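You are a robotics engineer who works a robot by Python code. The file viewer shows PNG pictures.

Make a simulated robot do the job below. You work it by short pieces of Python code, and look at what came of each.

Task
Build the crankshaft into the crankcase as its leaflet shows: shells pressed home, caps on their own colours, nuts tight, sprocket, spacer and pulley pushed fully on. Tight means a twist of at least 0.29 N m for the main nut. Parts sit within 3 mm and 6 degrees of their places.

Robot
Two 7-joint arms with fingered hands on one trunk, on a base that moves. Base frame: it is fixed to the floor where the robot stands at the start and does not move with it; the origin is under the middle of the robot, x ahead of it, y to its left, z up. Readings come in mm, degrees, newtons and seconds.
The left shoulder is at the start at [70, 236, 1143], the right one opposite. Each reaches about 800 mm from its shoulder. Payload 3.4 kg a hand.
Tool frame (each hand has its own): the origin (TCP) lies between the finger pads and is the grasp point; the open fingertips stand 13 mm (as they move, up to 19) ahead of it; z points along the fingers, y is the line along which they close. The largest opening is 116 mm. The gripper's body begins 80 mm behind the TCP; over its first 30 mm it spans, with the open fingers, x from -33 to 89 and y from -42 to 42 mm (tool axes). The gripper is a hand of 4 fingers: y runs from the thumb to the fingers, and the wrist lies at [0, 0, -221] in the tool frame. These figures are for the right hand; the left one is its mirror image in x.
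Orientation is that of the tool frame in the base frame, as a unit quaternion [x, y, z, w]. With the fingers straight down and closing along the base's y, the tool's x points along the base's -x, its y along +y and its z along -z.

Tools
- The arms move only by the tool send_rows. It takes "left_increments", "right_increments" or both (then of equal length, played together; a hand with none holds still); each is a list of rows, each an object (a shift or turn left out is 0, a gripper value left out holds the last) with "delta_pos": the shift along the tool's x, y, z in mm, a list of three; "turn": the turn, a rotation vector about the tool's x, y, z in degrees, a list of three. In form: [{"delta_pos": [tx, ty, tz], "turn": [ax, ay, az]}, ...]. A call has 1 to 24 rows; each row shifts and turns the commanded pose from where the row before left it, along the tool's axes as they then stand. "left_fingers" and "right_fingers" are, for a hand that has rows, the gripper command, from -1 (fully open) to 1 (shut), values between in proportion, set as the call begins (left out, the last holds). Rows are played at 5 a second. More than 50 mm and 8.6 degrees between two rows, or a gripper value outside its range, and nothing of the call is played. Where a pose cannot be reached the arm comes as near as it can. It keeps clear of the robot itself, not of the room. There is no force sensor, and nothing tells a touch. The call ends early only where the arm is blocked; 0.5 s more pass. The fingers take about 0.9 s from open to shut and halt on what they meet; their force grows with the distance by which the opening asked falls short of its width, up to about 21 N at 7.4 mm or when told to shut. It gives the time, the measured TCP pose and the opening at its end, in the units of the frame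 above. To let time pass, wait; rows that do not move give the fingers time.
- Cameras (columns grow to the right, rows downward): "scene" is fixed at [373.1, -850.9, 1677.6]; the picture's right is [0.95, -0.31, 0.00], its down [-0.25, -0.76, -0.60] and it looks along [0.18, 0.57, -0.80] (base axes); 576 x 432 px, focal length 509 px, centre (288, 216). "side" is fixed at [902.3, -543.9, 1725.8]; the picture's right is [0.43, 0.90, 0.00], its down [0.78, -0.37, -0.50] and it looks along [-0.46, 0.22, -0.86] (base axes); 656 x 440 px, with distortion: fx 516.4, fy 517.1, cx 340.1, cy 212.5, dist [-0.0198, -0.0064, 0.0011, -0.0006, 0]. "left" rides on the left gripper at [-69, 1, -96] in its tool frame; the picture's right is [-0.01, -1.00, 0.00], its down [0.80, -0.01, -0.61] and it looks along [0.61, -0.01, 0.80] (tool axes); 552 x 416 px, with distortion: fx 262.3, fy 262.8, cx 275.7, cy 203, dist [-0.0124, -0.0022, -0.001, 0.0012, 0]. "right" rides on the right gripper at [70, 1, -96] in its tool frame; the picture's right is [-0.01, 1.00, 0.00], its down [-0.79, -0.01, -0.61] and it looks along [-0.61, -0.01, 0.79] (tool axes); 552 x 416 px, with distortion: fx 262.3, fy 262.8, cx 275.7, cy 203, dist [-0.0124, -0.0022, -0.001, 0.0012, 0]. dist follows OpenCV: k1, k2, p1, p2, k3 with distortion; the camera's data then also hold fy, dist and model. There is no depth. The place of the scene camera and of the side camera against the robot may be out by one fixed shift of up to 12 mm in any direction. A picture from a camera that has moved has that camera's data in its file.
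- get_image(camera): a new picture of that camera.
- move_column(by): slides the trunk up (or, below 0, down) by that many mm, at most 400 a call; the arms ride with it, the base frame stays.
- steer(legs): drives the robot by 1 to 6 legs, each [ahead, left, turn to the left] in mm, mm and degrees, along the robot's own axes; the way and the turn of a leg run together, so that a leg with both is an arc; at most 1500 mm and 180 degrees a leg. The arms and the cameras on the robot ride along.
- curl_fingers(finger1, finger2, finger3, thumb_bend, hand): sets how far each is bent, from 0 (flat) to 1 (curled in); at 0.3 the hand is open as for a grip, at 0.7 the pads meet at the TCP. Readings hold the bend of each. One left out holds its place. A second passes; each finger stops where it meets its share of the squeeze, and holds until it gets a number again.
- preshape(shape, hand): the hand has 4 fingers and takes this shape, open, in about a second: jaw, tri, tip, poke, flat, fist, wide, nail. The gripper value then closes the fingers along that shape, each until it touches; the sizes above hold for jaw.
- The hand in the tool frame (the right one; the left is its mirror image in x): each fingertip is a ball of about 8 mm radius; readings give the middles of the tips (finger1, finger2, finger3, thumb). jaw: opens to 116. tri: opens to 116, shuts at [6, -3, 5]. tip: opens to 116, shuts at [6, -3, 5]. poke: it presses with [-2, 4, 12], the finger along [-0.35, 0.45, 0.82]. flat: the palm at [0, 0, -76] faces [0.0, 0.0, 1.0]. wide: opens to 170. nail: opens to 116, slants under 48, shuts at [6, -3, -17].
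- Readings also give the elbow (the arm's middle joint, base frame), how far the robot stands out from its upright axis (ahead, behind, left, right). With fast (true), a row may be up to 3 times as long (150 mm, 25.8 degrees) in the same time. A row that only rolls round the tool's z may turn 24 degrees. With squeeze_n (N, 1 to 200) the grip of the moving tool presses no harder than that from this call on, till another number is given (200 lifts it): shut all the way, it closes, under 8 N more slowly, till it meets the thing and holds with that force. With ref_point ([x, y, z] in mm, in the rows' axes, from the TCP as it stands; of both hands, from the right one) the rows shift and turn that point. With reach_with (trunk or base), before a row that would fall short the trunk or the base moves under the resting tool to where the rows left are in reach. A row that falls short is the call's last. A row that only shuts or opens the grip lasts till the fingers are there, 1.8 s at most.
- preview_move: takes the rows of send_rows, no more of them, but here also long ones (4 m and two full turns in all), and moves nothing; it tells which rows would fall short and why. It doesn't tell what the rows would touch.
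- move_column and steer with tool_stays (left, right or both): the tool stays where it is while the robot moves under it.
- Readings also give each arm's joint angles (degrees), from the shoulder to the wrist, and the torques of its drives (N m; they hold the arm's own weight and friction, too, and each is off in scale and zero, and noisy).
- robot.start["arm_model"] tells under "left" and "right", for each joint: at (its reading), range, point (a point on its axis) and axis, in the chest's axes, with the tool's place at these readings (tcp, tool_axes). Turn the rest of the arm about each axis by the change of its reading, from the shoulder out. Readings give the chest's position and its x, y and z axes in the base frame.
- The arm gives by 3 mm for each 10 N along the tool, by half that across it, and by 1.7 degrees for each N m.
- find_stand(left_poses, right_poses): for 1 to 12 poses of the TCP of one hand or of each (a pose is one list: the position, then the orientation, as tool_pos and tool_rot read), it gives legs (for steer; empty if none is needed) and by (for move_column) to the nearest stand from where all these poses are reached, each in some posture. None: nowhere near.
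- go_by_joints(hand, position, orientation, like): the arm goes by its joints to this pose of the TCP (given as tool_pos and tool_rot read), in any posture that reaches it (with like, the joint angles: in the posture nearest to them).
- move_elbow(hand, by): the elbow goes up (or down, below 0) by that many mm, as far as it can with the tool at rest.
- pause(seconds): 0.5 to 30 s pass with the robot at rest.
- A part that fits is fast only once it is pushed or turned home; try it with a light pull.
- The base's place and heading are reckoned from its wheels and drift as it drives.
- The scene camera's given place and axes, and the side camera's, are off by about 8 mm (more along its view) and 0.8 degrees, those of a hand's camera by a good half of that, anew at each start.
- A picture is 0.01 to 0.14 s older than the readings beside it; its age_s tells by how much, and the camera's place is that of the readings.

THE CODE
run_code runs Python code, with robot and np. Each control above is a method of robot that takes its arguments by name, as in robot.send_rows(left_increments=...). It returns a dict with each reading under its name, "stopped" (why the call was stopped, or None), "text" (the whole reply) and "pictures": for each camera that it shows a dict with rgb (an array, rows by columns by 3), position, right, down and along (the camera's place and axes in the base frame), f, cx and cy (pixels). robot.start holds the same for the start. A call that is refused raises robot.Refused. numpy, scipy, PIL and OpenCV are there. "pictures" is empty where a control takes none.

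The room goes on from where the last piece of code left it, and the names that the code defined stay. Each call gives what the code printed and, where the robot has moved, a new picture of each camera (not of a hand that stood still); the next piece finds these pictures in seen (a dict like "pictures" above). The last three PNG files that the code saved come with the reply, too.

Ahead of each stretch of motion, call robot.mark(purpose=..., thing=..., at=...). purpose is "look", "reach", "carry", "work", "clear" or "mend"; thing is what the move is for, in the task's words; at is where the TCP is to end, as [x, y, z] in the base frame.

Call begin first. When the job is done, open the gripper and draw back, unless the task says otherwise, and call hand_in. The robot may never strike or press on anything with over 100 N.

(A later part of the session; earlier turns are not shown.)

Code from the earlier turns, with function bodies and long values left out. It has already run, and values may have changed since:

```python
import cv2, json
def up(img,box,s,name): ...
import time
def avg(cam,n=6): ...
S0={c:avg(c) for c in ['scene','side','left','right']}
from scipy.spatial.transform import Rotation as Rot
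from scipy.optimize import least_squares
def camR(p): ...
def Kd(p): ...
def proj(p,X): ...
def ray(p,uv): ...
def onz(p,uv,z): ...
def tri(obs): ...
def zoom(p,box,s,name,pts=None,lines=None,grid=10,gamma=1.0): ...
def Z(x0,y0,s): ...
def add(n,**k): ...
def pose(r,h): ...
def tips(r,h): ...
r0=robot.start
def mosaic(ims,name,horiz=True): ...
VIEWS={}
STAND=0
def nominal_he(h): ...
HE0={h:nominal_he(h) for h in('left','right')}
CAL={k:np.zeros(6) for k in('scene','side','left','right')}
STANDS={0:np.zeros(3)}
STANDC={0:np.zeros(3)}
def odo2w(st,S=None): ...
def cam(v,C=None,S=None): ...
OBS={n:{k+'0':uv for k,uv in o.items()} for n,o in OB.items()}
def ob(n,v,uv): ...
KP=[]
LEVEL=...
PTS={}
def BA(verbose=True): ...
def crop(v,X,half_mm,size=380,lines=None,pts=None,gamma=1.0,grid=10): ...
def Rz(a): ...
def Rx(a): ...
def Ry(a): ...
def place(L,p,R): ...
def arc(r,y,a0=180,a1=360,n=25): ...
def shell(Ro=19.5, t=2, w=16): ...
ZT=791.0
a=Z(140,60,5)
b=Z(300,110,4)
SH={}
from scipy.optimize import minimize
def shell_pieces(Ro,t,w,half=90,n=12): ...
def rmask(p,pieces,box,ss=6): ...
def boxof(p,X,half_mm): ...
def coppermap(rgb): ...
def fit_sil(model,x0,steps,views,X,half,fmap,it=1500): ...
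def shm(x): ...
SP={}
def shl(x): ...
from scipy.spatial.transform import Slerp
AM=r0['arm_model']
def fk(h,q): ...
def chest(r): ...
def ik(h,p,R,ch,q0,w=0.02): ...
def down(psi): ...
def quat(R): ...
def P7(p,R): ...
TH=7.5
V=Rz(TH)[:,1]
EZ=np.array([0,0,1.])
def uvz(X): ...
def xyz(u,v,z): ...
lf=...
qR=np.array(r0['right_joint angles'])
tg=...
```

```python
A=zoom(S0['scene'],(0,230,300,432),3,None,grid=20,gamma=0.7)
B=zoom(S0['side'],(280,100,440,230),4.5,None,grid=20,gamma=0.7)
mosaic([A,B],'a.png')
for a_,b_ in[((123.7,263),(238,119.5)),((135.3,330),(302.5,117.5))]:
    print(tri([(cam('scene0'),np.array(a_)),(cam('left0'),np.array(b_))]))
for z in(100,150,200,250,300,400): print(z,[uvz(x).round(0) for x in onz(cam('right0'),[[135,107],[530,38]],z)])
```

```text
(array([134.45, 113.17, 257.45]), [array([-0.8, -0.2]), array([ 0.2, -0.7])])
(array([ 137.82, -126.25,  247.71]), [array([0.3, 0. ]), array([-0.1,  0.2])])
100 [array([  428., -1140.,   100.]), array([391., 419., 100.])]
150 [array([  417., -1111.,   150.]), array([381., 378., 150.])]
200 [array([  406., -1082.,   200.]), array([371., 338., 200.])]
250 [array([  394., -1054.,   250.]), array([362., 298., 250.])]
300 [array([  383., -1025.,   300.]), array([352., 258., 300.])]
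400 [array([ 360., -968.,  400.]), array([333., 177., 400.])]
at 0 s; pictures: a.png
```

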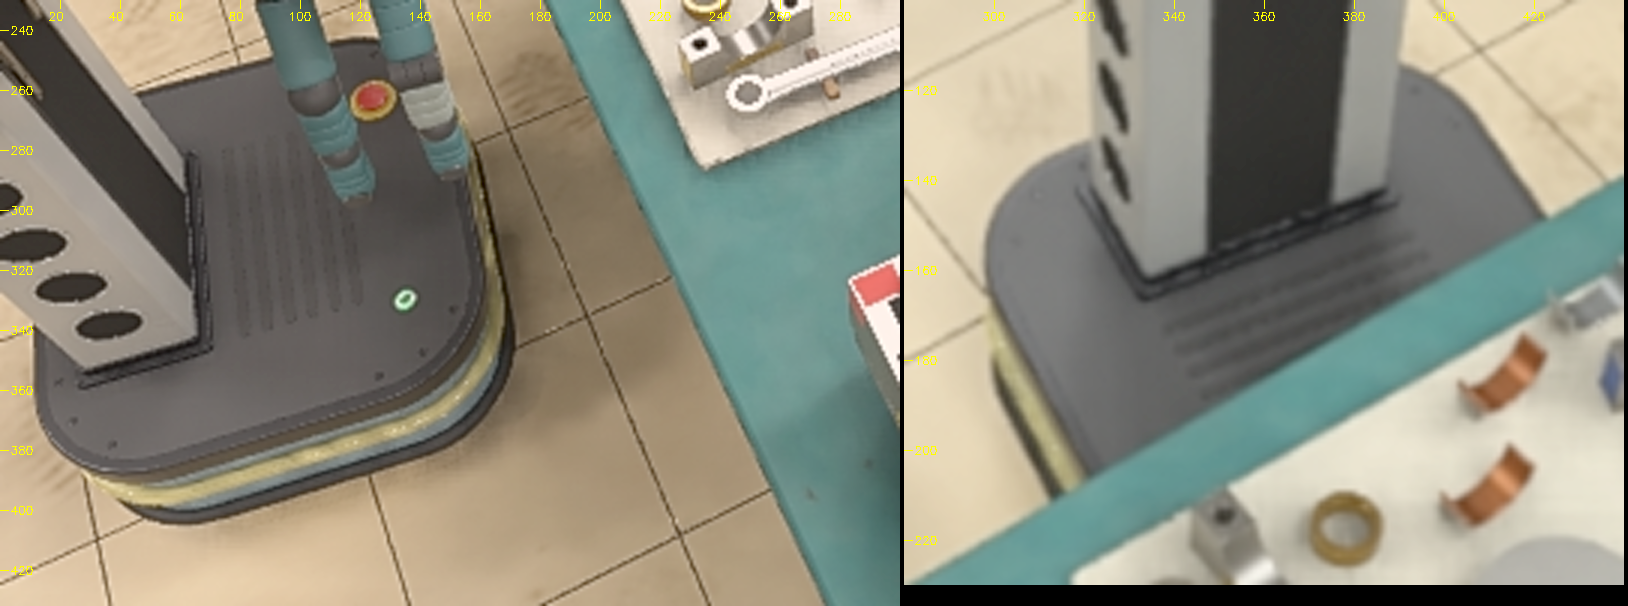

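```python
a=Z(140,60,5);b=Z(300,110,4)
n5=onz(cam('side0'),b(1042,441),800.5); n6=onz(cam('scene0'),a(628,462),800.5); print('nut5',n5,uvz(n5),'nut6?',n6,uvz(n6))
qL=np.array(r0['left_joint angles'])
def side_R(roll=0):  # fingers along -V, tool x up (roll 0)
    z=-V; x=EZ; return np.c_[x,np.cross(z,x),z]@Rz(roll)
TR={'Cu3':(np.r_[SP['Cu3'][:2],810],down(66)),'YF':(PTS['tYF'],down(TH)),'crank':(xyz(593,-45,880),down(97.5)),'nut5':(n5,down(30)),'sprock':(PTS['sprock'],down(60)),'nut2':(PTS['nut2'],down(20)),'push':(xyz(483,-560,902),side_R()),'prepush':(xyz(483,-480,902),side_R())}
TL={'capY':((PTS['capY_N']+PTS['capY_F'])/2,down(-168)),'capY2':((PTS['capY_N']+PTS['capY_F'])/2,down(12)),'capB':((PTS['capB_R']+PTS['capB_L'])/2,down(-98)),'Ag3':(SH['Ag3']+[0,0,15],down(-90)),'nut5':(n5,down(0))}
for (u0,v0,hd,zc) in[(75,-170,20,1150),(75,-200,20,1150),(75,-200,14,1150)]:
    ch=(xyz(u0,v0,zc),Rz(hd)); print('stand',u0,v0,hd,zc)
    for n,(p,R) in TR.items():
        q,e=ik('right',p,R,ch,np.array([50,40,-60,80,-110,95,60.])); print('  R',n,q.round(0),round(e,1))
    for n,(p,R) in TL.items():
        q,e=ik('left',p,R,ch,np.array([70,10,-70,60,-110,95,0.])); print('  L',n,q.round(0),round(e,1))
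```

```text
nut5 [632.49  93.43 800.5 ] [639.27  10.07 800.5 ] nut6? [585.59 -59.8  800.5 ] [ 572.77 -135.72  800.5 ]
stand 75 -170 20 1150
  R Cu3 [  62.  -17.  -70.   50. -128.   92.  105.] 0.0
  R YF [  -4.   67.   41.   74. -126.  115.   69.] 0.0
  R crank [  70.    2.  -67.   61. -118.   99.   65.] 0.0
  R nut5 [  73.  -23.  -67.   11. -122.   75.  114.] 18.8
  R sprock [  49.   -5.  -70.   81. -135.  102.  124.] 0.0
  R nut2 [  44.   47.  -50.   92. -120.   94.  123.] 0.0
  R push [ 100.   45. -147.  106. -112.  115.   80.] 54.8
  R prepush [ 102.   27. -147.  107.  -94.  115.   90.] 41.9
  L capY [  66.  -23.  -89.   68. -115.   82.  172.] 36.7
  L capY2 [  67.  -23.  -90.   68. -114.   81.   -7.] 36.7
  L capB [  73.   14.  -91.  100. -107.   88. -122.] 0.0
  L Ag3 [  74.  -23.  -90.   31. -104.   71. -145.] 39.0
  L nut5 [  72.   -1.  -77.   34. -112.   83.  -75.] 0.0
stand 75 -200 20 1150
  R Cu3 [  73.  -23.  -89.   38. -105.   81.  106.] 4.2
  R YF [ -11.   66.   44.   82. -120.  115.   76.] 0.0
  R crank [  73.   -6.  -68.   50. -119.   96.   63.] 0.0
  R nut5 [  75.  -23.  -87.   13. -102.   71.  118.] 31.4
  R sprock [  52.  -11.  -71.   72. -134.   99.  123.] 0.0
  R nut2 [  45.   42.  -50.   91. -122.   95.  126.] 0.0
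  R push [ 101.   39. -147.  107. -105.  115.   84.] 51.7
  R prepush [ 102.   20. -147.  106.  -88.  115.   92.] 35.5
  L capY [  68.  -23.  -90.   67. -113.   85.  172.] 19.0
  L capY2 [  68.  -23.  -90.   67. -113.   85.   -8.] 19.0
  L capB [  73.   20.  -91.  104. -107.   87. -124.] 0.0
  L Ag3 [  75.  -23.  -90.   27. -103.   73. -149.] 28.3
  L nut5 [  72.    3.  -76.   37. -111.   83.  -77.] 0.0
stand 75 -200 14 1150
  R Cu3 [  72.  -23.  -90.   45. -107.   77.  107.] 24.1
  R YF [  13.   67.   18.   79. -122.  115.   77.] 0.0
  R crank [  77.  -20.  -68.   31. -119.   92.   55.] 0.1
  R nut5 [  74.  -23.  -90.   22. -103.   67.  121.] 48.5
  R sprock [  54.  -19.  -74.   63. -134.   97.  119.] 0.0
  R nut2 [  50.   32.  -54.   83. -124.   96.  122.] 0.0
  R push [ 102.   29. -147.  104. -104.  115.   82.] 39.4
  R prepush [ 102.   11. -147.  100.  -89.  115.   87.] 28.8
  L capY [  64.  -23.  -84.   63. -119.   93.  172.] 0.1
  L capY2 [  66.  -23.  -86.   63. -116.   92.   -8.] 0.0
  L capB [  72.   28.  -90.  110. -108.   87. -120.] 0.0
  L Ag3 [  75.  -23.  -89.   18. -101.   77. -152.] 10.5
  L nut5 [  69.   18.  -76.   54. -110.   84.  -69.] 0.0
at 0 s; pictures: none, as the robot has not moved
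```

```python
LOG=[]; CUR=dict(r0); NV=[0]
def upd(r):
    CUR.update({k:v for k,v in r.items() if k!='pictures'}); LOG.append({k:v for k,v in r.items() if k!='pictures'})
    if r.get('stopped'): print('STOPPED:',r['stopped'])
    return r
def snap(cams,n=4):
    NV[0]+=1; out=[]
    for k in cams:
        ims=[]
        for i in range(n if k in HE0 else 2):
            p=robot.get_image(camera=k)['pictures'][k]; ims.append(p['rgb'].astype(float))
        p=dict(p); p['rgb']=np.clip(np.mean(ims,0),0,255).round().astype(np.uint8)
        nm=k+str(NV[0]); VIEWS[nm]=dict(cam=k,pic=p,pose=pose(CUR,k) if k in HE0 else None,stand=STAND,tips=np.array(CUR[k+'_fingertips']) if k in HE0 else None,state=dict(CUR)); out.append(nm)
    print('views',out); return out
def drive(xy,hd,**k):
    global STAND
    x,y,h=CUR['robot x, y, heading']; d=Rz(-h)[:2,:2]@(np.array(xy[:2])-[x,y]); th=np.radians(hd-h)
    M=np.eye(2) if abs(th)<1e-4 else np.array([[np.sin(th),-(1-np.cos(th))],[1-np.cos(th),np.sin(th)]])/th
    l=np.linalg.solve(M,d); r=upd(robot.steer(legs=[[float(l[0]),float(l[1]),float(hd-h)]],**k))
    old=STAND; STAND=max(STANDS)+1; STANDC[STAND]=np.array([480.,-300,0]); Rs,ts=odo2w(old); STANDS[STAND]=np.r_[(Rs@STANDC[STAND]+ts-STANDC[STAND])[:2],STANDS[old][2]]
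    print(r['text']); return r
robot.mark(purpose='reach',thing='first lower shell',at=[475,-179,810])
drive(xyz(75,-170,0),20)
snap(['right','left','scene','side'])
for h in HE0:
    p,R=pose(CUR,h); pc=VIEWS[h+'1']['pic']; print(h,R.T@(pc['position']-p),Rot.from_matrix(camR(pc)@R@HE0[h][1].T).as_rotvec(degrees=True))
```

```text
clock: 2.0
left_tool_pos: [490.6, -42.1, 1123.2]
left_tool_rot: [-0.177, 0.984, 0.001, -0.001]
left_grip_width: 115.9
left_shape: jaw
left_bend: [0.3, 0.3, 0.3, 0.3]
left_fingertips: [[-19.2, 65.8, 4.4], [19.2, 65.9, 5.0], [18.5, -65.8, 5.6], [-18.6, -65.3, 4.7]]
left_joint angles: [107.5, 8.4, -73.8, 82.5, -74.2, 110.2, -10.6]
left_joint torques: [8.14, 2.01, 5.34, -1.26, 0.04, -0.05, 0.03]
left_elbow: [320.1, 188.3, 1236.1]
right_tool_pos: [536.1, -489.0, 1144.4]
right_tool_rot: [-0.177, 0.984, 0.001, -0.002]
right_grip_width: 115.8
right_shape: jaw
right_bend: [0.3, 0.3, 0.3, 0.3]
right_fingertips: [[19.4, 65.7, 5.6], [-19.5, 66.7, 5.5], [-18.8, -65.9, 5.1], [18.5, -66.1, 5.1]]
right_joint angles: [44.4, 110.9, -13.7, 107.6, -63.7, 114.8, 102.8]
right_joint torques: [3.78, 8.15, 5.35, -1.35, 0.11, 0.08, 0.06]
right_elbow: [290.8, -614.4, 1230.0]
trunk travel left (down, up): [-650.0, 290.0]
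robot x, y, heading: [94.1, -156.2, 20.1]
stands out: [507.0, 263.0, 312.0, 563.0]
chest position: [99.3, -161.9, 1143.9]
chest axes: [[0.9377, 0.3474, -0.0027], [-0.3474, 0.9377, 0.0028], [0.0035, -0.0017, 1.0]]
views ['right1', 'left1', 'scene1', 'side1']
left [-70.     1.24 -95.41] [-0.13 -0.01 -0.06]
right [ 69.4    1.61 -95.75] [-0.1  -0.26 -0.16]
at 2 s; pictures: scene, right, left, side
```

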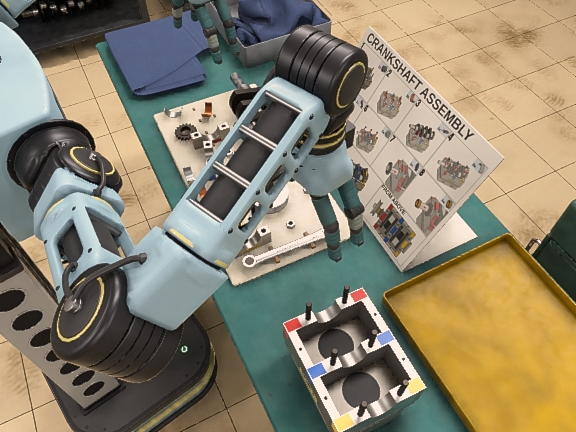

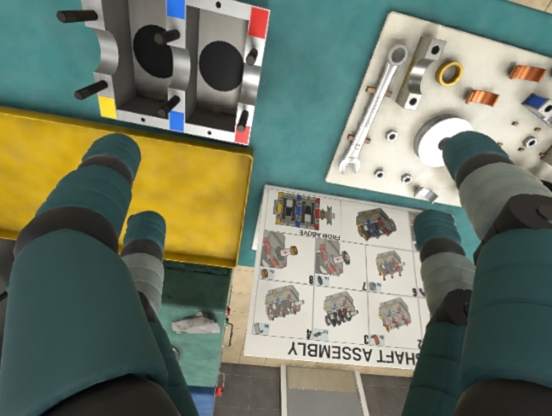

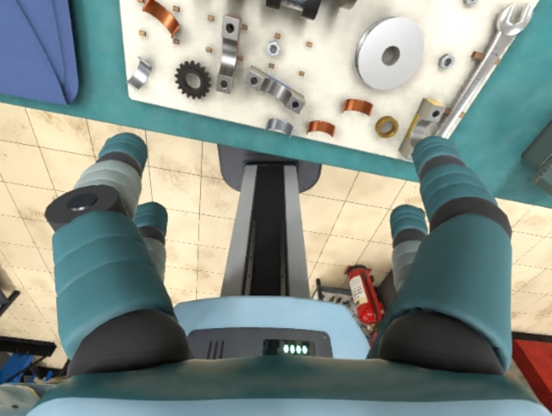

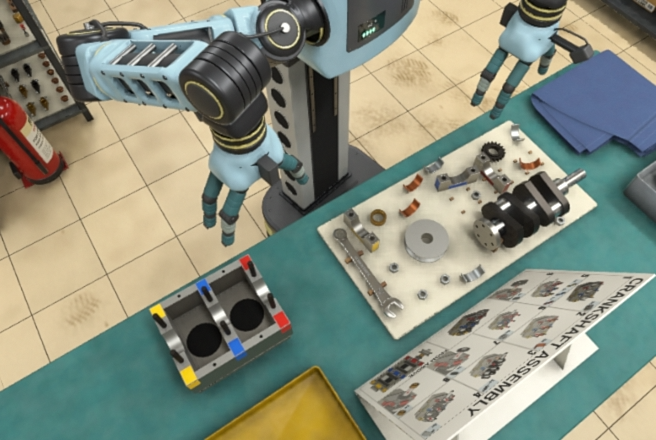

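```python
for h in HE0:
    print(h,VIEWS[h+'0']['pic']['position'],VIEWS[h+'1']['pic']['position'],VIEWS[h+'0']['pic']['along'][2],VIEWS[h+'1']['pic']['along'][2],camR(VIEWS[h+'0']['pic'])[:,2]*1000,camR(VIEWS[h+'1']['pic'])[:,2]*1000)
print(np.linalg.norm(VIEWS['left0']['pic']['position']-VIEWS['right0']['pic']['position']),np.linalg.norm(VIEWS['left1']['pic']['position']-VIEWS['right1']['pic']['position']))
print(np.linalg.norm(VIEWS['left0']['pose'][0]-VIEWS['right0']['pose'][0]),np.linalg.norm(VIEWS['left1']['pose'][0]-VIEWS['right1']['pose'][0]))
def blob(v,X,rad_mm,dark=True,win=1.9,uv=None):
    # centre of a dark (or bright) round spot near the projection of X
    p=cam(v); u=proj(p,X)[0] if uv is None else np.array(uv,float); d=(X-p['position'])@p['along']; r=rad_mm*p['f']/d
    g=p['rgb'].astype(float).mean(2); H,W=g.shape
    if d<20 or not(r*win+1<u[0]<W-r*win-1 and r*win+1<u[1]<H-r*win-1): return None
    yy,xx=np.mgrid[0:H,0:W]+0.5
    for it in range(8):
        m=(xx-u[0])**2+(yy-u[1])**2<(r*win+0.7)**2; val=g[m] if dark else -g[m]
        lo=np.percentile(val,3); hi=np.percentile(val,75)
        w=np.clip((lo+0.7*(hi-lo)-val)/(0.45*(hi-lo)+1e-6),0,1); u=np.array([(xx[m]*w).sum(),(yy[m]*w).sum()])/w.sum()
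    return u
def sheet(items,name,half=12,size=150,cols=10):
    T=[]
    for v,n,X,uv in items:
        p=cam(v); u=proj(p,X)[0]; d=(X-p['position'])@p['along']; h=max(4,int(half*p['f']/d)); s=size/(2*h)
        pad=cv2.copyMakeBorder(p['rgb'],200,200,200,200,cv2.BORDER_CONSTANT); x0=int(u[0])-h; y0=int(u[1])-h
        c=cv2.resize(pad[y0+200:y0+200+2*h,x0+200:x0+200+2*h],(size,size),interpolation=cv2.INTER_CUBIC)
        f=lambda a:(int((a[0]-x0)*s),int((a[1]-y0)*s))
        cv2.drawMarker(c,f(u),(255,0,255),cv2.MARKER_CROSS,7,1)
        if uv is not None: cv2.drawMarker(c,f(uv),(0,255,0),cv2.MARKER_TILTED_CROSS,7,1)
        cv2.putText(c,v[0]+v.lstrip('abcdefghijklmnopqrstuvwxyz')+' '+n,(2,11),0,0.4,(255,0,0),1); T.append(c)
    return mosaic([mosaic(T[i:i+cols],None) for i in range(0,len(T),cols)],name,False)
RAD=dict(hNR=2,hFR=2,hNY=2,hFY=2,capY_N=4.3,capY_F=4.3,capB_R=4.3,capB_L=4.3,capR_N=4.3,capR_F=4.3,nut1=4,nut2=4,nut3=4,nut4=4,nut5=4,pulley=11)
def find(views,names=None,name='a.png'):
    it=[]
    for v in views:
        for n in (names or RAD):
            if n in PTS:
                u=blob(v,PTS[n],RAD[n],win=1.9 if n[0]=='h' else 1.45)
                if u is not None: it.append((v,n,PTS[n],u))
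    sheet(it,name); return {(v,n):u for v,n,X,u in it}
F=find(['right1','left1'])
zoom(VIEWS['right1']['pic'],(40,0,290,150),5,'b.png',pts=proj(cam('right1'),[PTS[n] for n in PTS if n[0] in 'thc' and len(n)==3]))
```

```text
left [ 480.8  -23.5 1220.4] [ 556.   -16.7 1218.5] -0.7934 -0.7937 [  -2.2  608.8 -793.4] [  -1.7  608.3 -793.7]
right [ 229.  -458.9 1239.7] [ 470.9 -511.8 1240.4] -0.7948 -0.7967 [  -0.7  607.  -794.8] [   5.3  604.3 -796.7]
503.33774942875084 502.8375781502413
450.81731333213014 449.71024004351955
at 2 s; pictures: a.png, b.png
```

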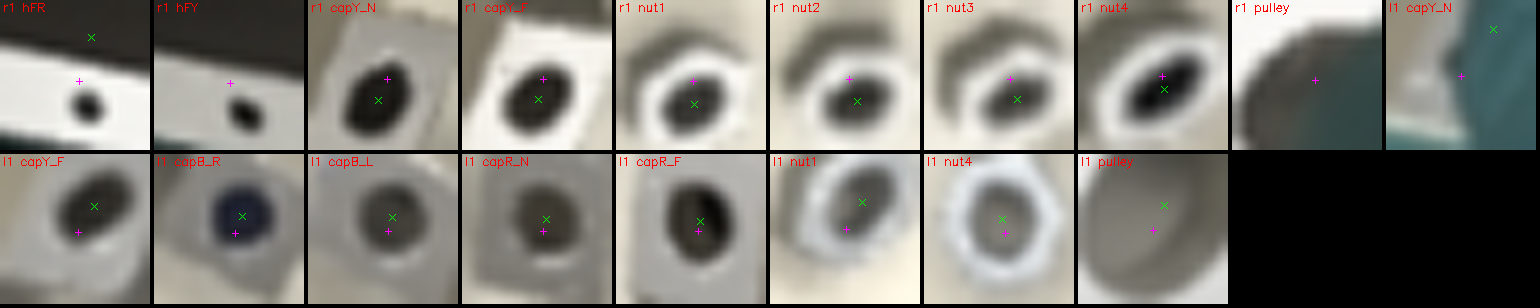

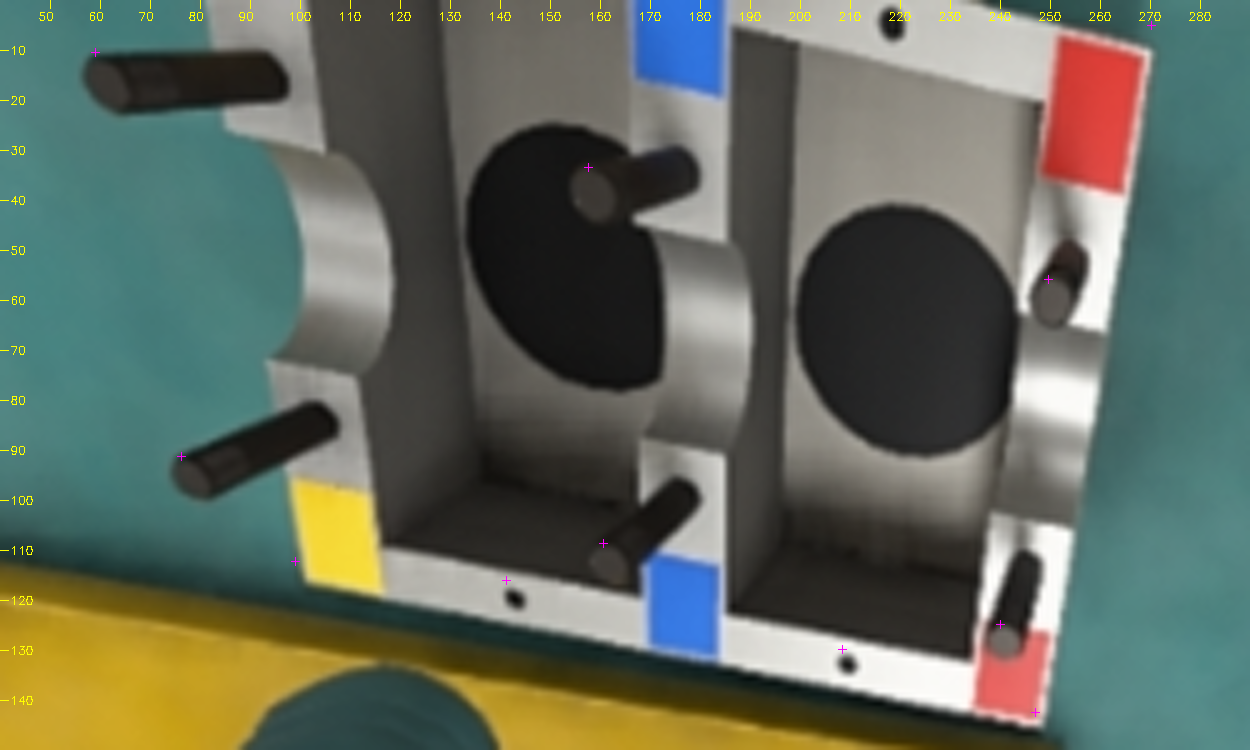

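```python
z=Z(40,0,5)
for n,uv in dict(hNR=(892,24),hFR=(847,664),hFY=(514,598),tYN=(107,85),tYF=(192,477),tBN=(594,197),tBF=(609,562),tRN=(1052,303),tRF=(1004,640),cRN=(1151,50),cRF=(1043,724),cYF=(304,583)).items(): ob(n,'right1',z(*uv))
for k in[('right1',n) for n in('capY_N','capY_F','nut1','nut2','nut3','nut4')]+[('left1',n) for n in('capY_F','capB_R','capB_L','capR_N','capR_F','nut4')]: ob(k[1],k[0],F[k])
for h in HE0:   # mean mount from both readings
    L=[(v['pose'][1].T@(v['pic']['position']-v['pose'][0]),camR(v['pic'])@v['pose'][1]) for v in VIEWS.values() if v['cam']==h]
    HE0[h]=(np.mean([l[0] for l in L],0),Rot.from_matrix([l[1] for l in L]).mean().as_matrix())
def fuse(v):
    v=VIEWS[v]; h=v['cam']; p,R=v.get('raw',v['pose']); v['raw']=(p,R)
    R2=Rot.from_matrix(camR(v['pic']).T@HE0[h][1]).as_matrix(); Rm=Rot.from_matrix([R,R2]).mean().as_matrix()
    v['pose']=((p+v['pic']['position']-Rm@HE0[h][0])/2,Rm)
for v in VIEWS:
    if VIEWS[v]['cam'] in HE0: fuse(v)
import inspect
PSIG=np.array([.55,.55,.55,.1,.1,.1]); EPS={}
def BA(verbose=True,fixcal=False):
    names=[n for n in OBS if len(OBS[n])>=2]; cams=list(CAL); sts=[s for s in STANDS if s!=0]
    hv=[v for v in VIEWS if VIEWS[v]['cam'] in HE0 and any(v in OBS[n] for n in names)]
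    for n in names:
        if n not in PTS: PTS[n]=tri([(cam(v),uv) for v,uv in OBS[n].items()])[0]
    x0=np.r_[np.concatenate([CAL[c] for c in cams]),np.concatenate([STANDS[s] for s in sts]+[np.zeros(0)]),np.concatenate([PTS[n] for n in names]),np.concatenate([EPS.get(v,np.zeros(6)) for v in hv])]
    byv={}
    for i,n in enumerate(names):
        for v,uv in OBS[n].items(): byv.setdefault(v,[[],[]]); byv[v][0].append(i); byv[v][1].append(uv)
    def un(x):
        C={c:x[6*i:6*i+6] for i,c in enumerate(cams)}; o=6*len(cams)
        S={0:np.zeros(3)}; S.update({s:x[o+3*i:o+3*i+3] for i,s in enumerate(sts)}); o+=3*len(sts)
        return C,S,x[o:o+3*len(names)].reshape(-1,3),x[o+3*len(names):].reshape(-1,6)
    def res(x,rep=False):
        C,S,X,E=un(x); out=[]
        for v,(ii,uv) in byv.items():
            e=E[hv.index(v)] if v in hv else None
            d=proj(cam(v,C,S,e),X[ii])-np.array(uv); out.append(d.ravel()/0.35)
            if rep: print(v,len(ii),'rms %.2f'%np.sqrt((d**2).mean()),[(names[i],dd.round(1)) for i,dd in zip(ii,d) if np.abs(dd).max()>1.0], e if v in hv else '')
        for v,Xk,st,uv,sg in KP:
            if st=='tool': d=proj(toolcam(VIEWS[v]['cam'],C),Xk)[0]-uv
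            else: Rs,ts=odo2w(st,S); d=proj(cam(v,C,S),Rs@Xk+ts)[0]-uv
            out.append(d/sg)
            if rep and np.abs(d).max()>1.5*sg: print('KP',v,d)
        for c in cams: out.append(C[c]/(np.array([5,5,8,.5,.5,.5]) if c in HE0 else np.array([10,10,14,.8,.8,.8])))
        for s in sts: out.append(S[s]/np.array([8,8,1.]))
        out.append((E/PSIG).ravel())
        for L in LEVEL:
            zz=np.array([X[names.index(n),2] for n in L if n in names])
            if len(zz)>1: out.append((zz-zz.mean())/0.2)
        return np.concatenate(out)
    s=least_squares(res,x0,loss='soft_l1',f_scale=2,x_scale='jac',max_nfev=12)
    C,S,X,E=un(s.x); CAL.update(C); STANDS.update(S); PTS.update(dict(zip(names,X))); EPS.update(dict(zip(hv,E)))
    if verbose:
        res(s.x,True); cov=np.linalg.inv(s.jac.T@s.jac); sd=np.sqrt(np.diag(cov))
        for i,c in enumerate(cams): print(c,CAL[c],'+-',sd[6*i:6*i+6])
        print(STANDS)
def wpose(v,S=None,e=None):
    if e is None and isinstance(v,str): e=EPS.get(v)
    v=VIEWS[v] if isinstance(v,str) else v
    tp,tR=v['pose']; Rs,ts=odo2w(v['stand'],S); tp=Rs@tp+ts; tR=Rs@tR
    if e is not None: tp=tp+e[:3]; tR=Rot.from_rotvec(e[3:],degrees=True).as_matrix()@tR
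    return tp,tR
def _cal(p,pos,R,c):
    p=dict(p); pos=pos+R.T@c[:3]; R=Rot.from_rotvec(c[3:],degrees=True).as_matrix()@R
    p['position']=pos; p['right'],p['down'],p['along']=R; return p
def toolcam(h,C=None,v=None): return _cal(VIEWS[v or h+'0']['pic'],HE0[h][0],HE0[h][1],(C or CAL)[h])
def cam(v,C=None,S=None,e=None):
    vv=VIEWS[v] if isinstance(v,str) else v; k=vv['cam']; p=vv['pic']
    if k in HE0: tp,tR=wpose(v,S,e); pos=tp+tR@HE0[k][0]; R=HE0[k][1]@tR.T
    else: pos=p['position']; R=Rot.from_matrix(camR(p)).as_matrix()
    return _cal(p,pos,R,(C or CAL)[k])
KP[:]=[k for k in KP if k[0] in('scene0','side0')]
TT=np.array([[19,66,5],[-19,66,5],[-19,-66,5],[19,-66,5.]])
for i,uv in [(0,(126,153.5)),(1,(150,219)),(2,(407,221.5)),(3,(434,156.5))]: KP.append(('left0',TT[i]*[-1,1,1],'tool',np.array(uv),3))
for i,uv in [(0,(467,153)),(1,(433,227.5)),(2,(148,228.5)),(3,(117,156))]: KP.append(('right0',TT[i],'tool',np.array(uv),3))
T1=np.r_[tips(CUR,'left'),tips(CUR,'right')]
t=time.time();BA();print(time.time()-t)
Rs,ts=odo2w(1); W=T1@Rs.T+ts
mosaic([crop('scene1',W[6:8].mean(0),45,450,pts=W),crop('side1',W[6:8].mean(0),45,450,pts=W),crop('side1',W[2:4].mean(0),45,450,pts=W)],'a.png')
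print(proj(cam('scene1'),W),proj(cam('side1'),W))
```

```text
scene0 35 rms 0.23 [] 
side0 35 rms 0.21 [] 
right0 20 rms 0.26 [] [ 0.08  0.39  0.14  0.07 -0.03  0.03]
right1 18 rms 0.16 [] [ 0.25 -0.15 -0.37 -0.09  0.01 -0.02]
left0 10 rms 0.26 [] [ 0.09 -0.19  0.02 -0.03 -0.04  0.04]
left1 6 rms 0.10 [] [-0.27  0.15  0.22  0.01  0.04 -0.04]
scene [ 8.04  0.61  1.49  0.66 -0.16 -0.5 ] +- [2.01 1.93 2.05 0.12 0.14 0.14]
side [ 0.87  1.79 -8.77  0.17 -0.16 -0.15] +- [3.08 2.92 2.01 0.19 0.18 0.11]
left [-1.12  0.36 -1.06  0.04 -0.02  0.01] +- [0.9  0.95 1.02 0.24 0.18 0.16]
right [-6.25 -1.81 12.46 -0.34  0.28  0.13] +- [0.68 0.66 0.71 0.15 0.13 0.14]
{0: array([0., 0., 0.]), 1: array([-2.64, -0.78, -0.28])}
7.913074970245361
[[194.68  17.41]
 [177.14  25.14]
 [216.99  60.26]
 [234.29  51.46]
 [269.86 190.56]
 [291.86 176.42]
 [357.23 239.54]
 [335.15 255.36]] [[542.21  70.25]
 [522.68  58.71]
 [475.63 101.44]
 [495.16 113.61]
 [283.54 163.94]
 [303.11 179.68]
 [228.03 240.58]
 [209.82 222.87]]
at 2 s; pictures: a.png
```

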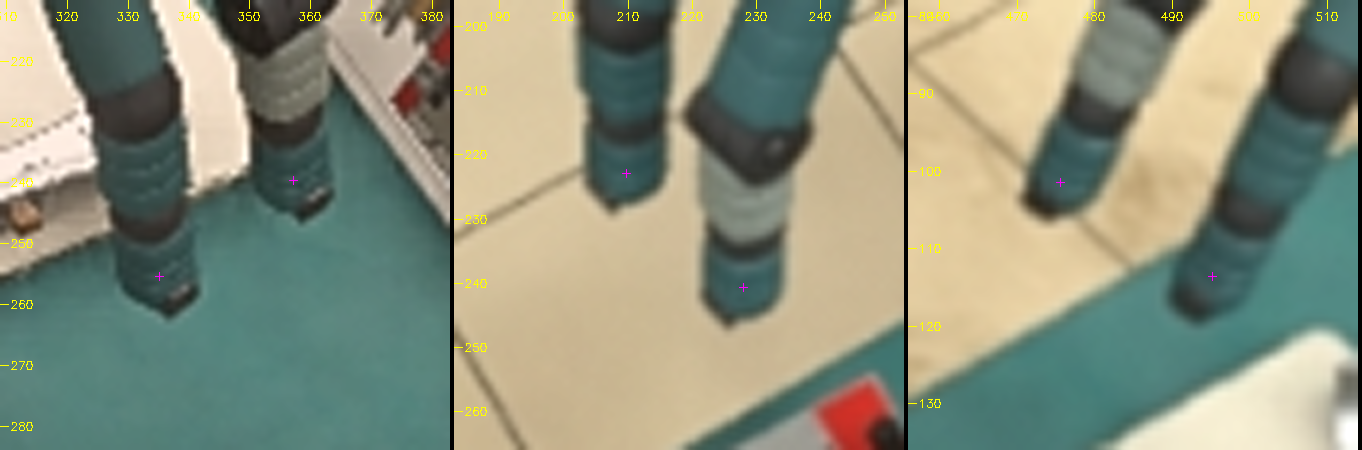

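```python
CMD={h:VIEWS[h+'1']['pose'] for h in HE0}   # commanded pose, odometry frame
def w2o(p,R):
    Rs,ts=odo2w(STAND); return Rs.T@(np.array(p,float)-ts),Rs.T@R
def o2w(p,R):
    Rs,ts=odo2w(STAND); return Rs@p+ts,Rs@R
def here(h): return o2w(*CMD[h])
def ang(A,B): return np.degrees(Rot.from_matrix(A.T@B).magnitude())
def path(start,wps,v=46,w=8.2,blend=1.0,ease=1.5):
    # wps: (p,R) or (p,R,v); returns function of 0..1 and the number of rows it needs
    ps=[start[0]];Rs=[start[1]];S=[0.]
    for wp in wps:
        vv=wp[2] if len(wp)>2 else v
        c=max(np.linalg.norm(wp[0]-ps[-1])/vv,ang(Rs[-1],wp[1])/w,1e-3); ps.append(np.array(wp[0],float));Rs.append(wp[1]);S.append(S[-1]+c)
    S=np.array(S);ps=np.array(ps); sl=Slerp(S,Rot.from_matrix(Rs)); L=S[-1]
    e=min(ease,L); Tt=L+e
    def f(tau):
        t=tau*Tt
        s=np.clip(t-np.linspace(0,e,15),0,L)      # a moving mean eases the ends and rounds the corners
        return np.array([np.interp(s,S,ps[:,k]).mean() for k in range(3)]),sl(s).mean().as_matrix()
    return f,int(np.ceil(Tt-1e-6))
def mkrows(start,poses):
    p,R=start; rows=[]
    for p2,R2 in poses:
        rows.append(dict(delta_pos=[round(float(x),3) for x in R.T@(p2-p)],turn=[round(float(x),4) for x in Rot.from_matrix(R.T@R2).as_rotvec(degrees=True)])); p,R=p2,R2
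    return rows
def gval(wd): return float(np.clip(1-2*wd/116.,-1,1))
def plan(right=None,left=None,n=None,**k):
    F={}
    for h,wps in(('right',right),('left',left)):
        if wps is not None: F[h]=path(CMD[h],[w2o(wp[0],wp[1])+tuple(wp[2:]) for wp in wps],**k)
    N=max([n or 1]+[f[1] for f in F.values()])
    return {h:[F[h][0]((i+1)/N) for i in range(N)] for h in F}
def preview(PL):
    r=robot.preview_move(**{h+'_increments':mkrows(CMD[h],P[:24] if len(P)<=24 else [P[int(round(i))] for i in np.linspace(0,len(P)-1,24)]) for h,P in PL.items()}); print('PREVIEW',len(list(PL.values())[0]),r['text']); return r
def report(h):
    p,R=pose(CUR,h); cp,cR=CMD[h]
    print(h,'t',CUR['clock'],'w',o2w(p,R)[0],'meas-cmd',p-cp,Rot.from_matrix(R@cR.T).as_rotvec(degrees=True),'grip',CUR[h+'_grip_width'],'\n   q',CUR[h+'_joint angles'],'tq',CUR[h+'_joint torques'],'chest z',CUR['chest position'][2])
def play(PL,rg=None,lg=None,quiet=False,**k):
    N=len(list(PL.values())[0]); parts=int(np.ceil(N/24)); idx=np.linspace(0,N,parts+1).round().astype(int)
    for a_,b_ in zip(idx[:-1],idx[1:]):
        kw=dict(k)
        for h,P in PL.items(): kw[h+'_increments']=mkrows(CMD[h],P[a_:b_])
        if rg is not None: kw['right_fingers']=gval(rg)
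        if lg is not None: kw['left_fingers']=gval(lg)
        r=upd(robot.send_rows(**kw))
        for h,P in PL.items(): CMD[h]=P[b_-1]
        extra=[l for l in r['text'].split('\n') if l.split(':')[0] not in r and l.strip()]
        if extra: print('TEXT:',extra)
        if r['stopped']:
            for h in PL: report(h); CMD[h]=pose(CUR,h)
            raise RuntimeError('stopped: %s'%r['stopped'])
    if not quiet:
        for h in PL: report(h)
    return r
def go(right=None,left=None,rg=None,lg=None,n=None,v=46,w=8.2,ease=1.5,**k): return play(plan(right,left,n,v=v,w=w,ease=ease),rg,lg,**k)
_snap=snap
def snap(cams,n=4):
    o=_snap(cams,n)
    for v in o:
        if VIEWS[v]['cam'] in HE0: fuse(v); VIEWS[v]['cmd']=CMD[VIEWS[v]['cam']]
    return o
x=SP['Cu1']
PL=plan(right=[(np.array([x[0],x[1],900.]),down(x[2]))],left=[(np.array([380,290,1110.]),down(0))])
r=preview(PL)
```

```text
PREVIEW 12 every row is in reach
left fingertips at the last pose, as now bent (base frame): [[397.0, 359.0, 1106.0], [359.0, 359.0, 1106.0], [359.0, 227.0, 1106.0], [397.0, 227.0, 1106.0]]
right fingertips at the last pose, as now bent (base frame): [[416.0, -213.0, 895.0], [407.0, -176.0, 894.0], [534.0, -143.0, 895.0], [544.0, -179.0, 895.0]]
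at 2 s; pictures: scene, side
```

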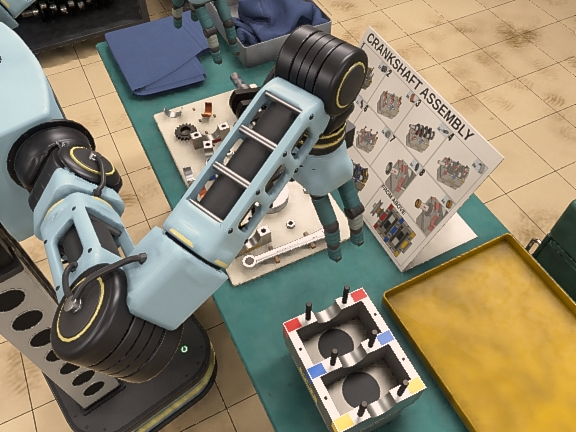

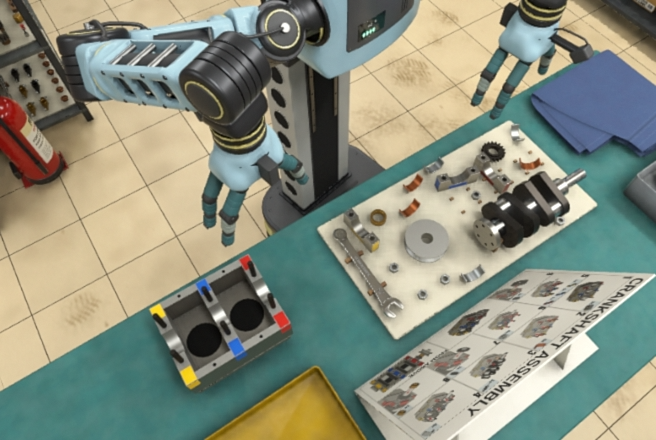

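```python
robot.mark(purpose='reach',thing='first lower shell',at=[475,-179,812])
r=play(PL,rg=28)
print(CUR['right_fingertips'],CUR['right_bend'])
vs=snap(['right','left','scene','side'])
zoom(VIEWS[vs[0]]['pic'],(0,0,552,416),2.4,'a.png',grid=20,lines=[proj(cam(vs[0]),l) for l in shl(SP['Cu1'])],pts=np.r_[proj(toolcam('right'),CUR['right_fingertips']),proj(cam(vs[0]),[PTS[n] for n in PTS if n[:3] in('cap','nut','peg','pul','spa','spr') and (PTS[n]-cam(vs[0])['position'])@cam(vs[0])['along']>50])])
```

```text
right t 5.8 w [ 473.14 -180.96  897.4 ] meas-cmd [-2.28 -1.55 -2.6 ] [-0.09  0.07 -0.27] grip 26.9 
   q [-48.2, 140.5, 42.9, 131.6, -75.5, 57.7, 80.6] tq [9.79, 1.62, 4.08, -1.0, -0.03, 0.03, 0.02] chest z 1143.0
left t 5.8 w [ 377.43  292.81 1111.4 ] meas-cmd [-2.59  2.79  1.4 ] [-0.23 -0.23 -0.16] grip 115.9 
   q [118.3, 67.5, -89.4, 102.3, -72.7, 113.2, -71.7] tq [5.96, -4.62, 5.22, -1.07, 0.04, 0.0, 0.02] chest z 1143.0
[[18.9, 22.2, 5.0], [-19.7, 22.4, 4.6], [-19.2, -22.6, 5.5], [19.0, -20.9, 5.6]] [0.61, 0.61, 0.61, 0.61]
views ['right2', 'left2', 'scene2', 'side2']
at 6 s; pictures: scene, right, left, side, a.png
```

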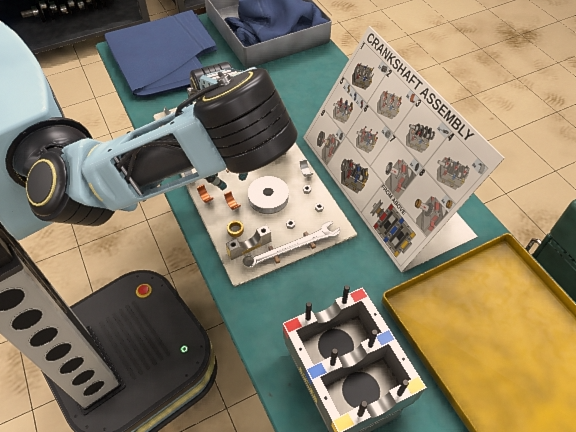

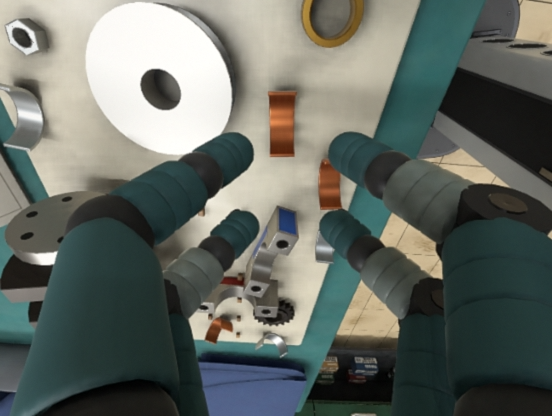

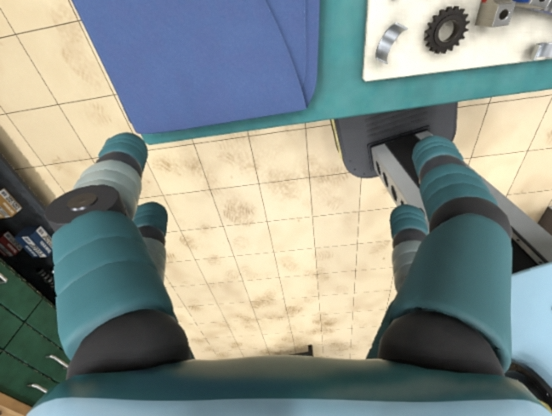

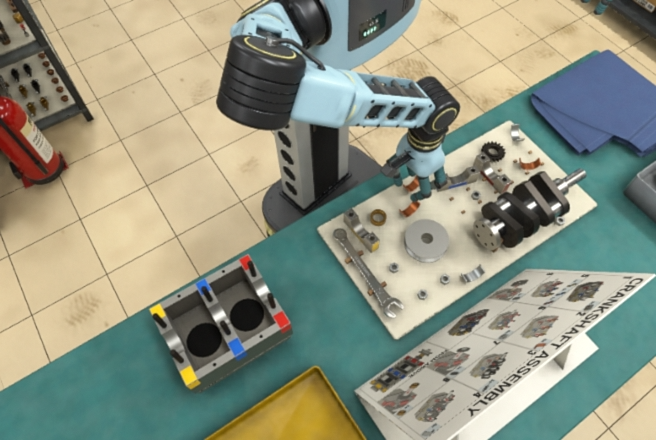

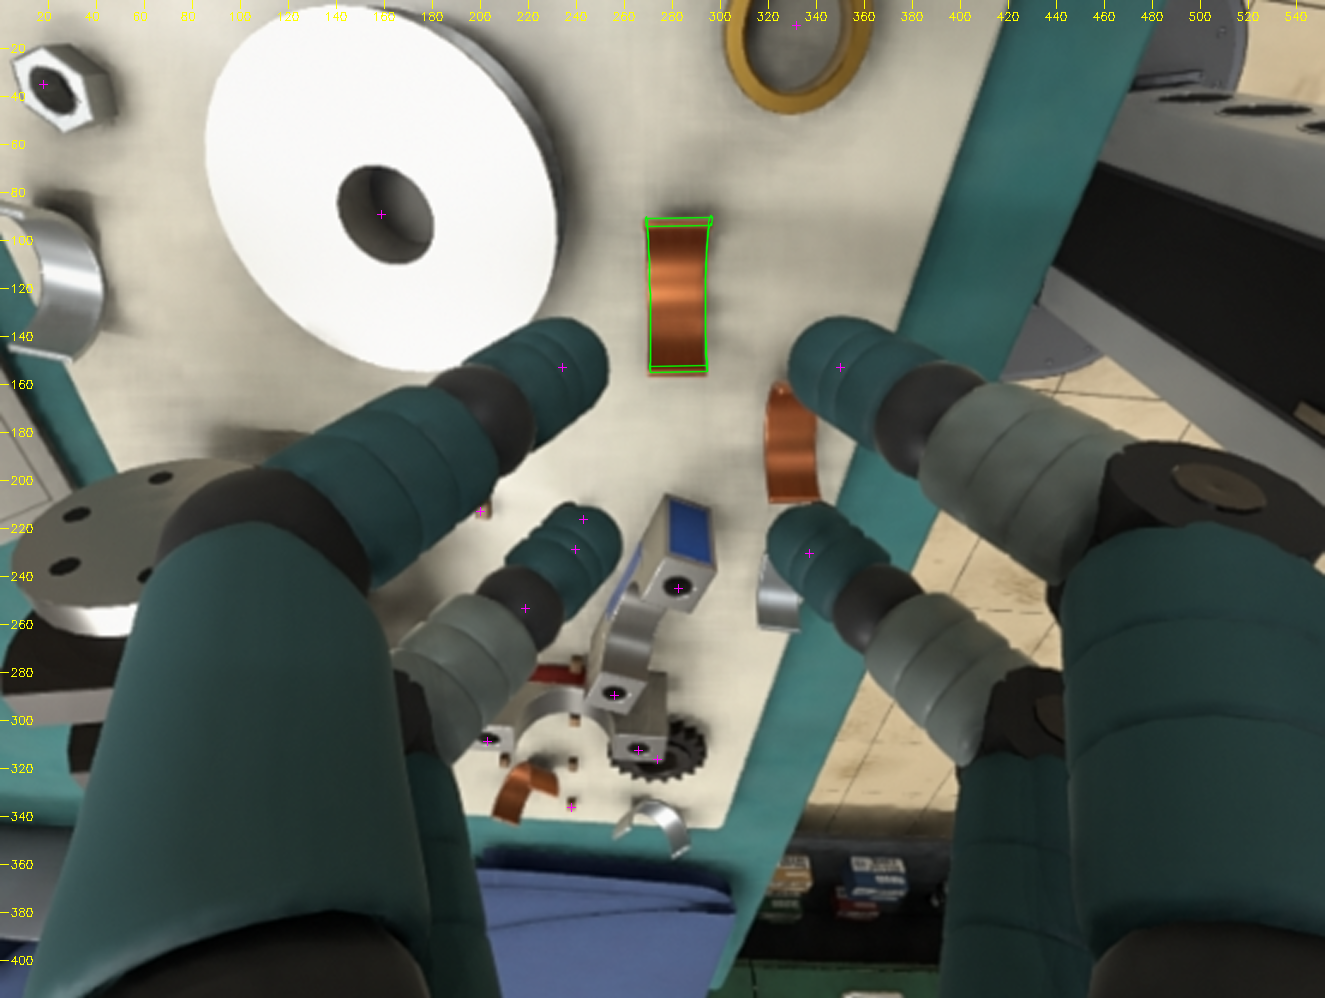

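```python
def ball(p,c,r=8,n=40):
    d=np.array(c,float)-p['position']; L=np.linalg.norm(d); d/=L; a=np.cross(d,[.3,.5,.8]); a/=np.linalg.norm(a); b=np.cross(d,a)
    t=np.linspace(0,2*np.pi,n); k=np.sqrt(1-(r/L)**2)
    return np.array(c)-d*r*r/L+r*k*(np.outer(np.cos(t),a)+np.outer(np.sin(t),b))
z=Z(0,0,2.4)
for n,uv in dict(capB_R=(677,586),capB_L=(614,693),capR_N=(638,748),capR_F=(488,739),nut3=(53,90),pulley=(385,215)).items():
    u=z(*uv) if n in('pulley',) else blob('right2',PTS[n],4.3,uv=z(*uv),win=1.3); print(n,u,z(*uv)); ob(n,'right2',u if u is not None else z(*uv))
ob('peg1','right2',z(571,808))
BA()
tc=toolcam('right',v='right2')
TP=np.array([[19,21.7,5],[-19,21.7,5],[-19,-21.7,5],[19,-21.7,5]])
zoom(VIEWS['right2']['pic'],(190,80,400,270),6,'a.png',lines=[proj(tc,ball(tc,c)) for c in TP])
zoom(VIEWS['left2']['pic'],(350,0,552,100),5,'b.png',pts=proj(cam('left2'),[PTS[n] for n in('sprock','capR_N','trayNL')]))
```

```text
capB_R [282.36 244.29] [282.08 244.17]
capB_L [255.96 288.77] [255.83 288.75]
capR_N [266.07 312.6 ] [265.83 311.67]
capR_F [200.51 305.86] [203.33 307.92]
nut3 [22.15 37.87] [22.08 37.5 ]
pulley [160.42  89.58] [160.42  89.58]
scene0 35 rms 0.24 [] 
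side0 35 rms 0.23 [] 
right0 20 rms 0.28 [] [ 0.02  0.35  0.14  0.07 -0.04  0.01]
right1 18 rms 0.16 [] [ 0.32 -0.09 -0.65 -0.06 -0.01 -0.03]
left0 10 rms 0.27 [] [ 0.03 -0.15 -0.03 -0.03 -0.03  0.07]
left1 6 rms 0.24 [] [-0.18  0.16  0.22  0.02  0.04 -0.07]
right2 7 rms 0.67 [('capR_F', array([1.9, 1.5]))] [-0.14 -0.08  0.3  -0.04 -0.03  0.02]
scene [ 8.42 -0.02  0.26  0.72 -0.15 -0.5 ] +- [1.72 1.71 1.78 0.1  0.11 0.13]
side [  1.15   0.92 -10.11   0.26  -0.16  -0.13] +- [2.82 2.55 1.71 0.16 0.16 0.11]
left [-0.75  0.36 -0.91 -0.01  0.12  0.06] +- [0.89 0.92 0.98 0.2  0.16 0.15]
right [-5.93 -1.57 12.22 -0.43  0.33  0.2 ] +- [0.58 0.59 0.65 0.11 0.11 0.12]
{0: array([0., 0., 0.]), 1: array([-2.21, -0.93, -0.29])}
at 6 s; pictures: a.png, b.png
```

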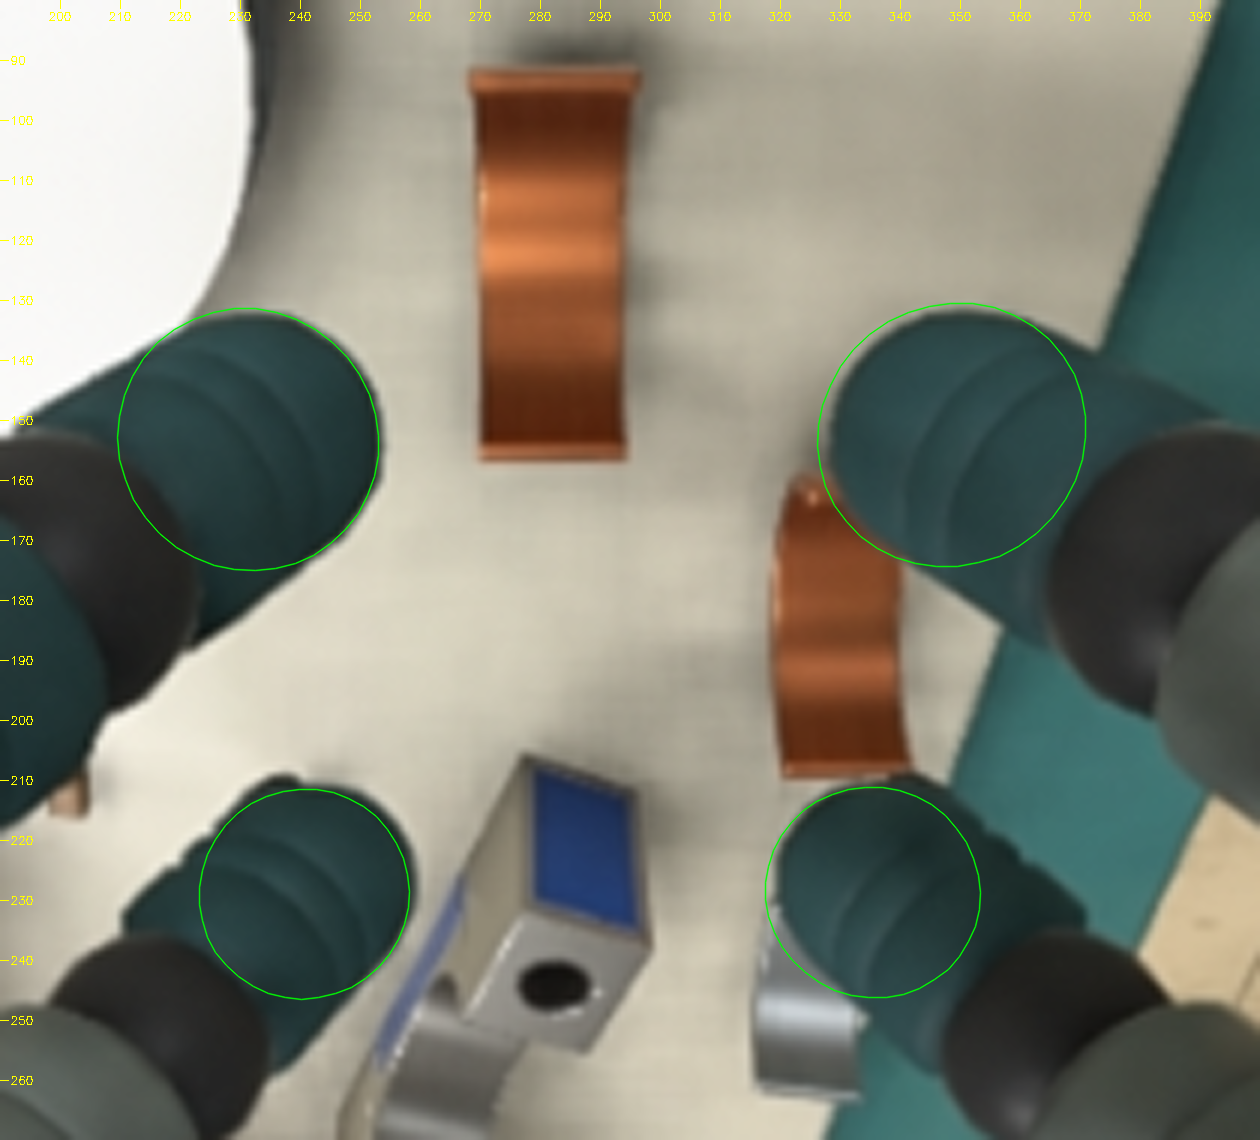

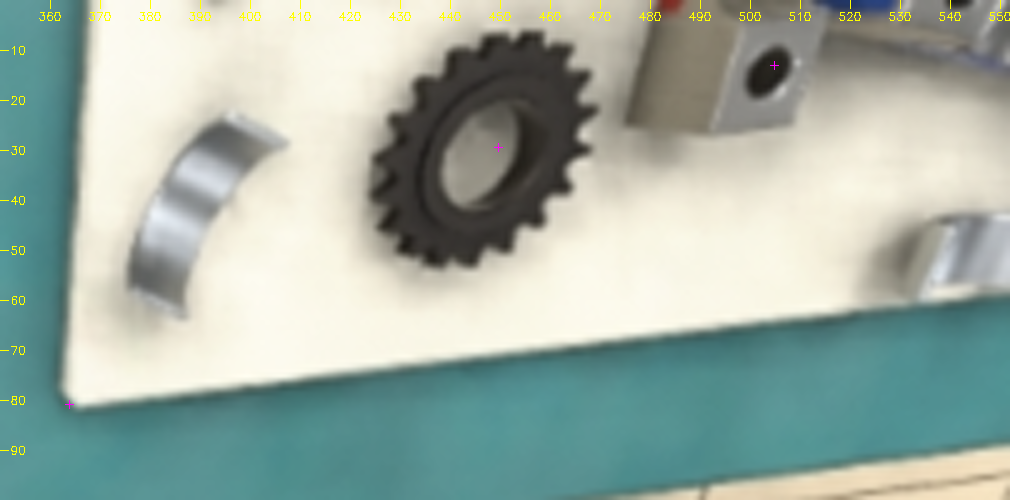

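```python
del OBS['capR_F']['right2']
ob('capR_N','left2',blob('left2',PTS['capR_N'],4.3,win=1.4)); ob('trayNL','left2',(363.2,81.0))
TP=np.array([[19,22,5],[-19,22,5],[-19,-22,5],[19,-22,5]])
for c,uv in zip(TP,[(350.3,153.3),(337.5,228.0),(241.5,228.8),(231.8,153.2)]): KP.append(('right2',c,'tool',np.array(uv),1.0))
BA(False); print(CAL['right'],STANDS,EPS['right2'])
def shm2(x): return place(shell_pieces(x[4],2,x[5],x[6]),np.array([x[0],x[1],x[7]]),Rz(x[2])@Ry(x[3]))
x,f=fit_sil(shm2,[*SP['Cu1'],812],[1,1,2,2,.5,.5,2,1],['scene0','side0','left1','right2','right1'],SH['Cu1']+[0,0,8],25,coppermap); print(x,f)
print({n:PTS[n].round(1) for n in('hNR','trayNL','trayNR','trayFR','nut3','capB_R','pulley','tRN')})
x2,f=fit_sil(lambda y:shm2([*y[:4],*x[4:7],y[4]]),[*SP['Cu2'][:4],812],[1,1,2,2,1],['scene0','side0','left1','left0','right1'],SH['Cu2']+[0,0,8],27,coppermap); print(x2,f)
def shl2(p,R): return place(shell(21.5,2,16.3),p,R)
mosaic([crop(v,SH['Cu1']+[0,0,8],30,450,lines=shl2(np.r_[x[:2],x[7]],Rz(x[2])@Ry(x[3]))) for v in('right2','side2','right1')],'a.png')
```

```text
[-6.51 -1.52 12.28 -0.44  0.28  0.16] {0: array([0., 0., 0.]), 1: array([-2.14, -0.89, -0.27])} [-0.18 -0.14  0.25 -0.07  0.    0.  ]
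[ 475.77 -178.16  104.16   -2.6    21.76   17.5    88.57  811.48] 38.71551456231773
{'hNR': array([ 493.2, -572.8,  900.5]), 'trayNL': array([356.8, 163.1, 786.4]), 'trayNR': array([ 428.1, -370.4,  788.7]), 'trayFR': array([ 704.1, -332.8,  788.4]), 'nut3': array([ 642.3, -190.7,  798.8]), 'capB_R': array([451.7, -84.3, 825.9]), 'pulley': array([ 555.2, -183.4,  811.9]), 'tRN': array([ 522.4, -526.6,  950.6])}
[ 424.58 -141.77  104.65   -2.4   811.48] 26.99319669087022
at 6 s; pictures: a.png
```

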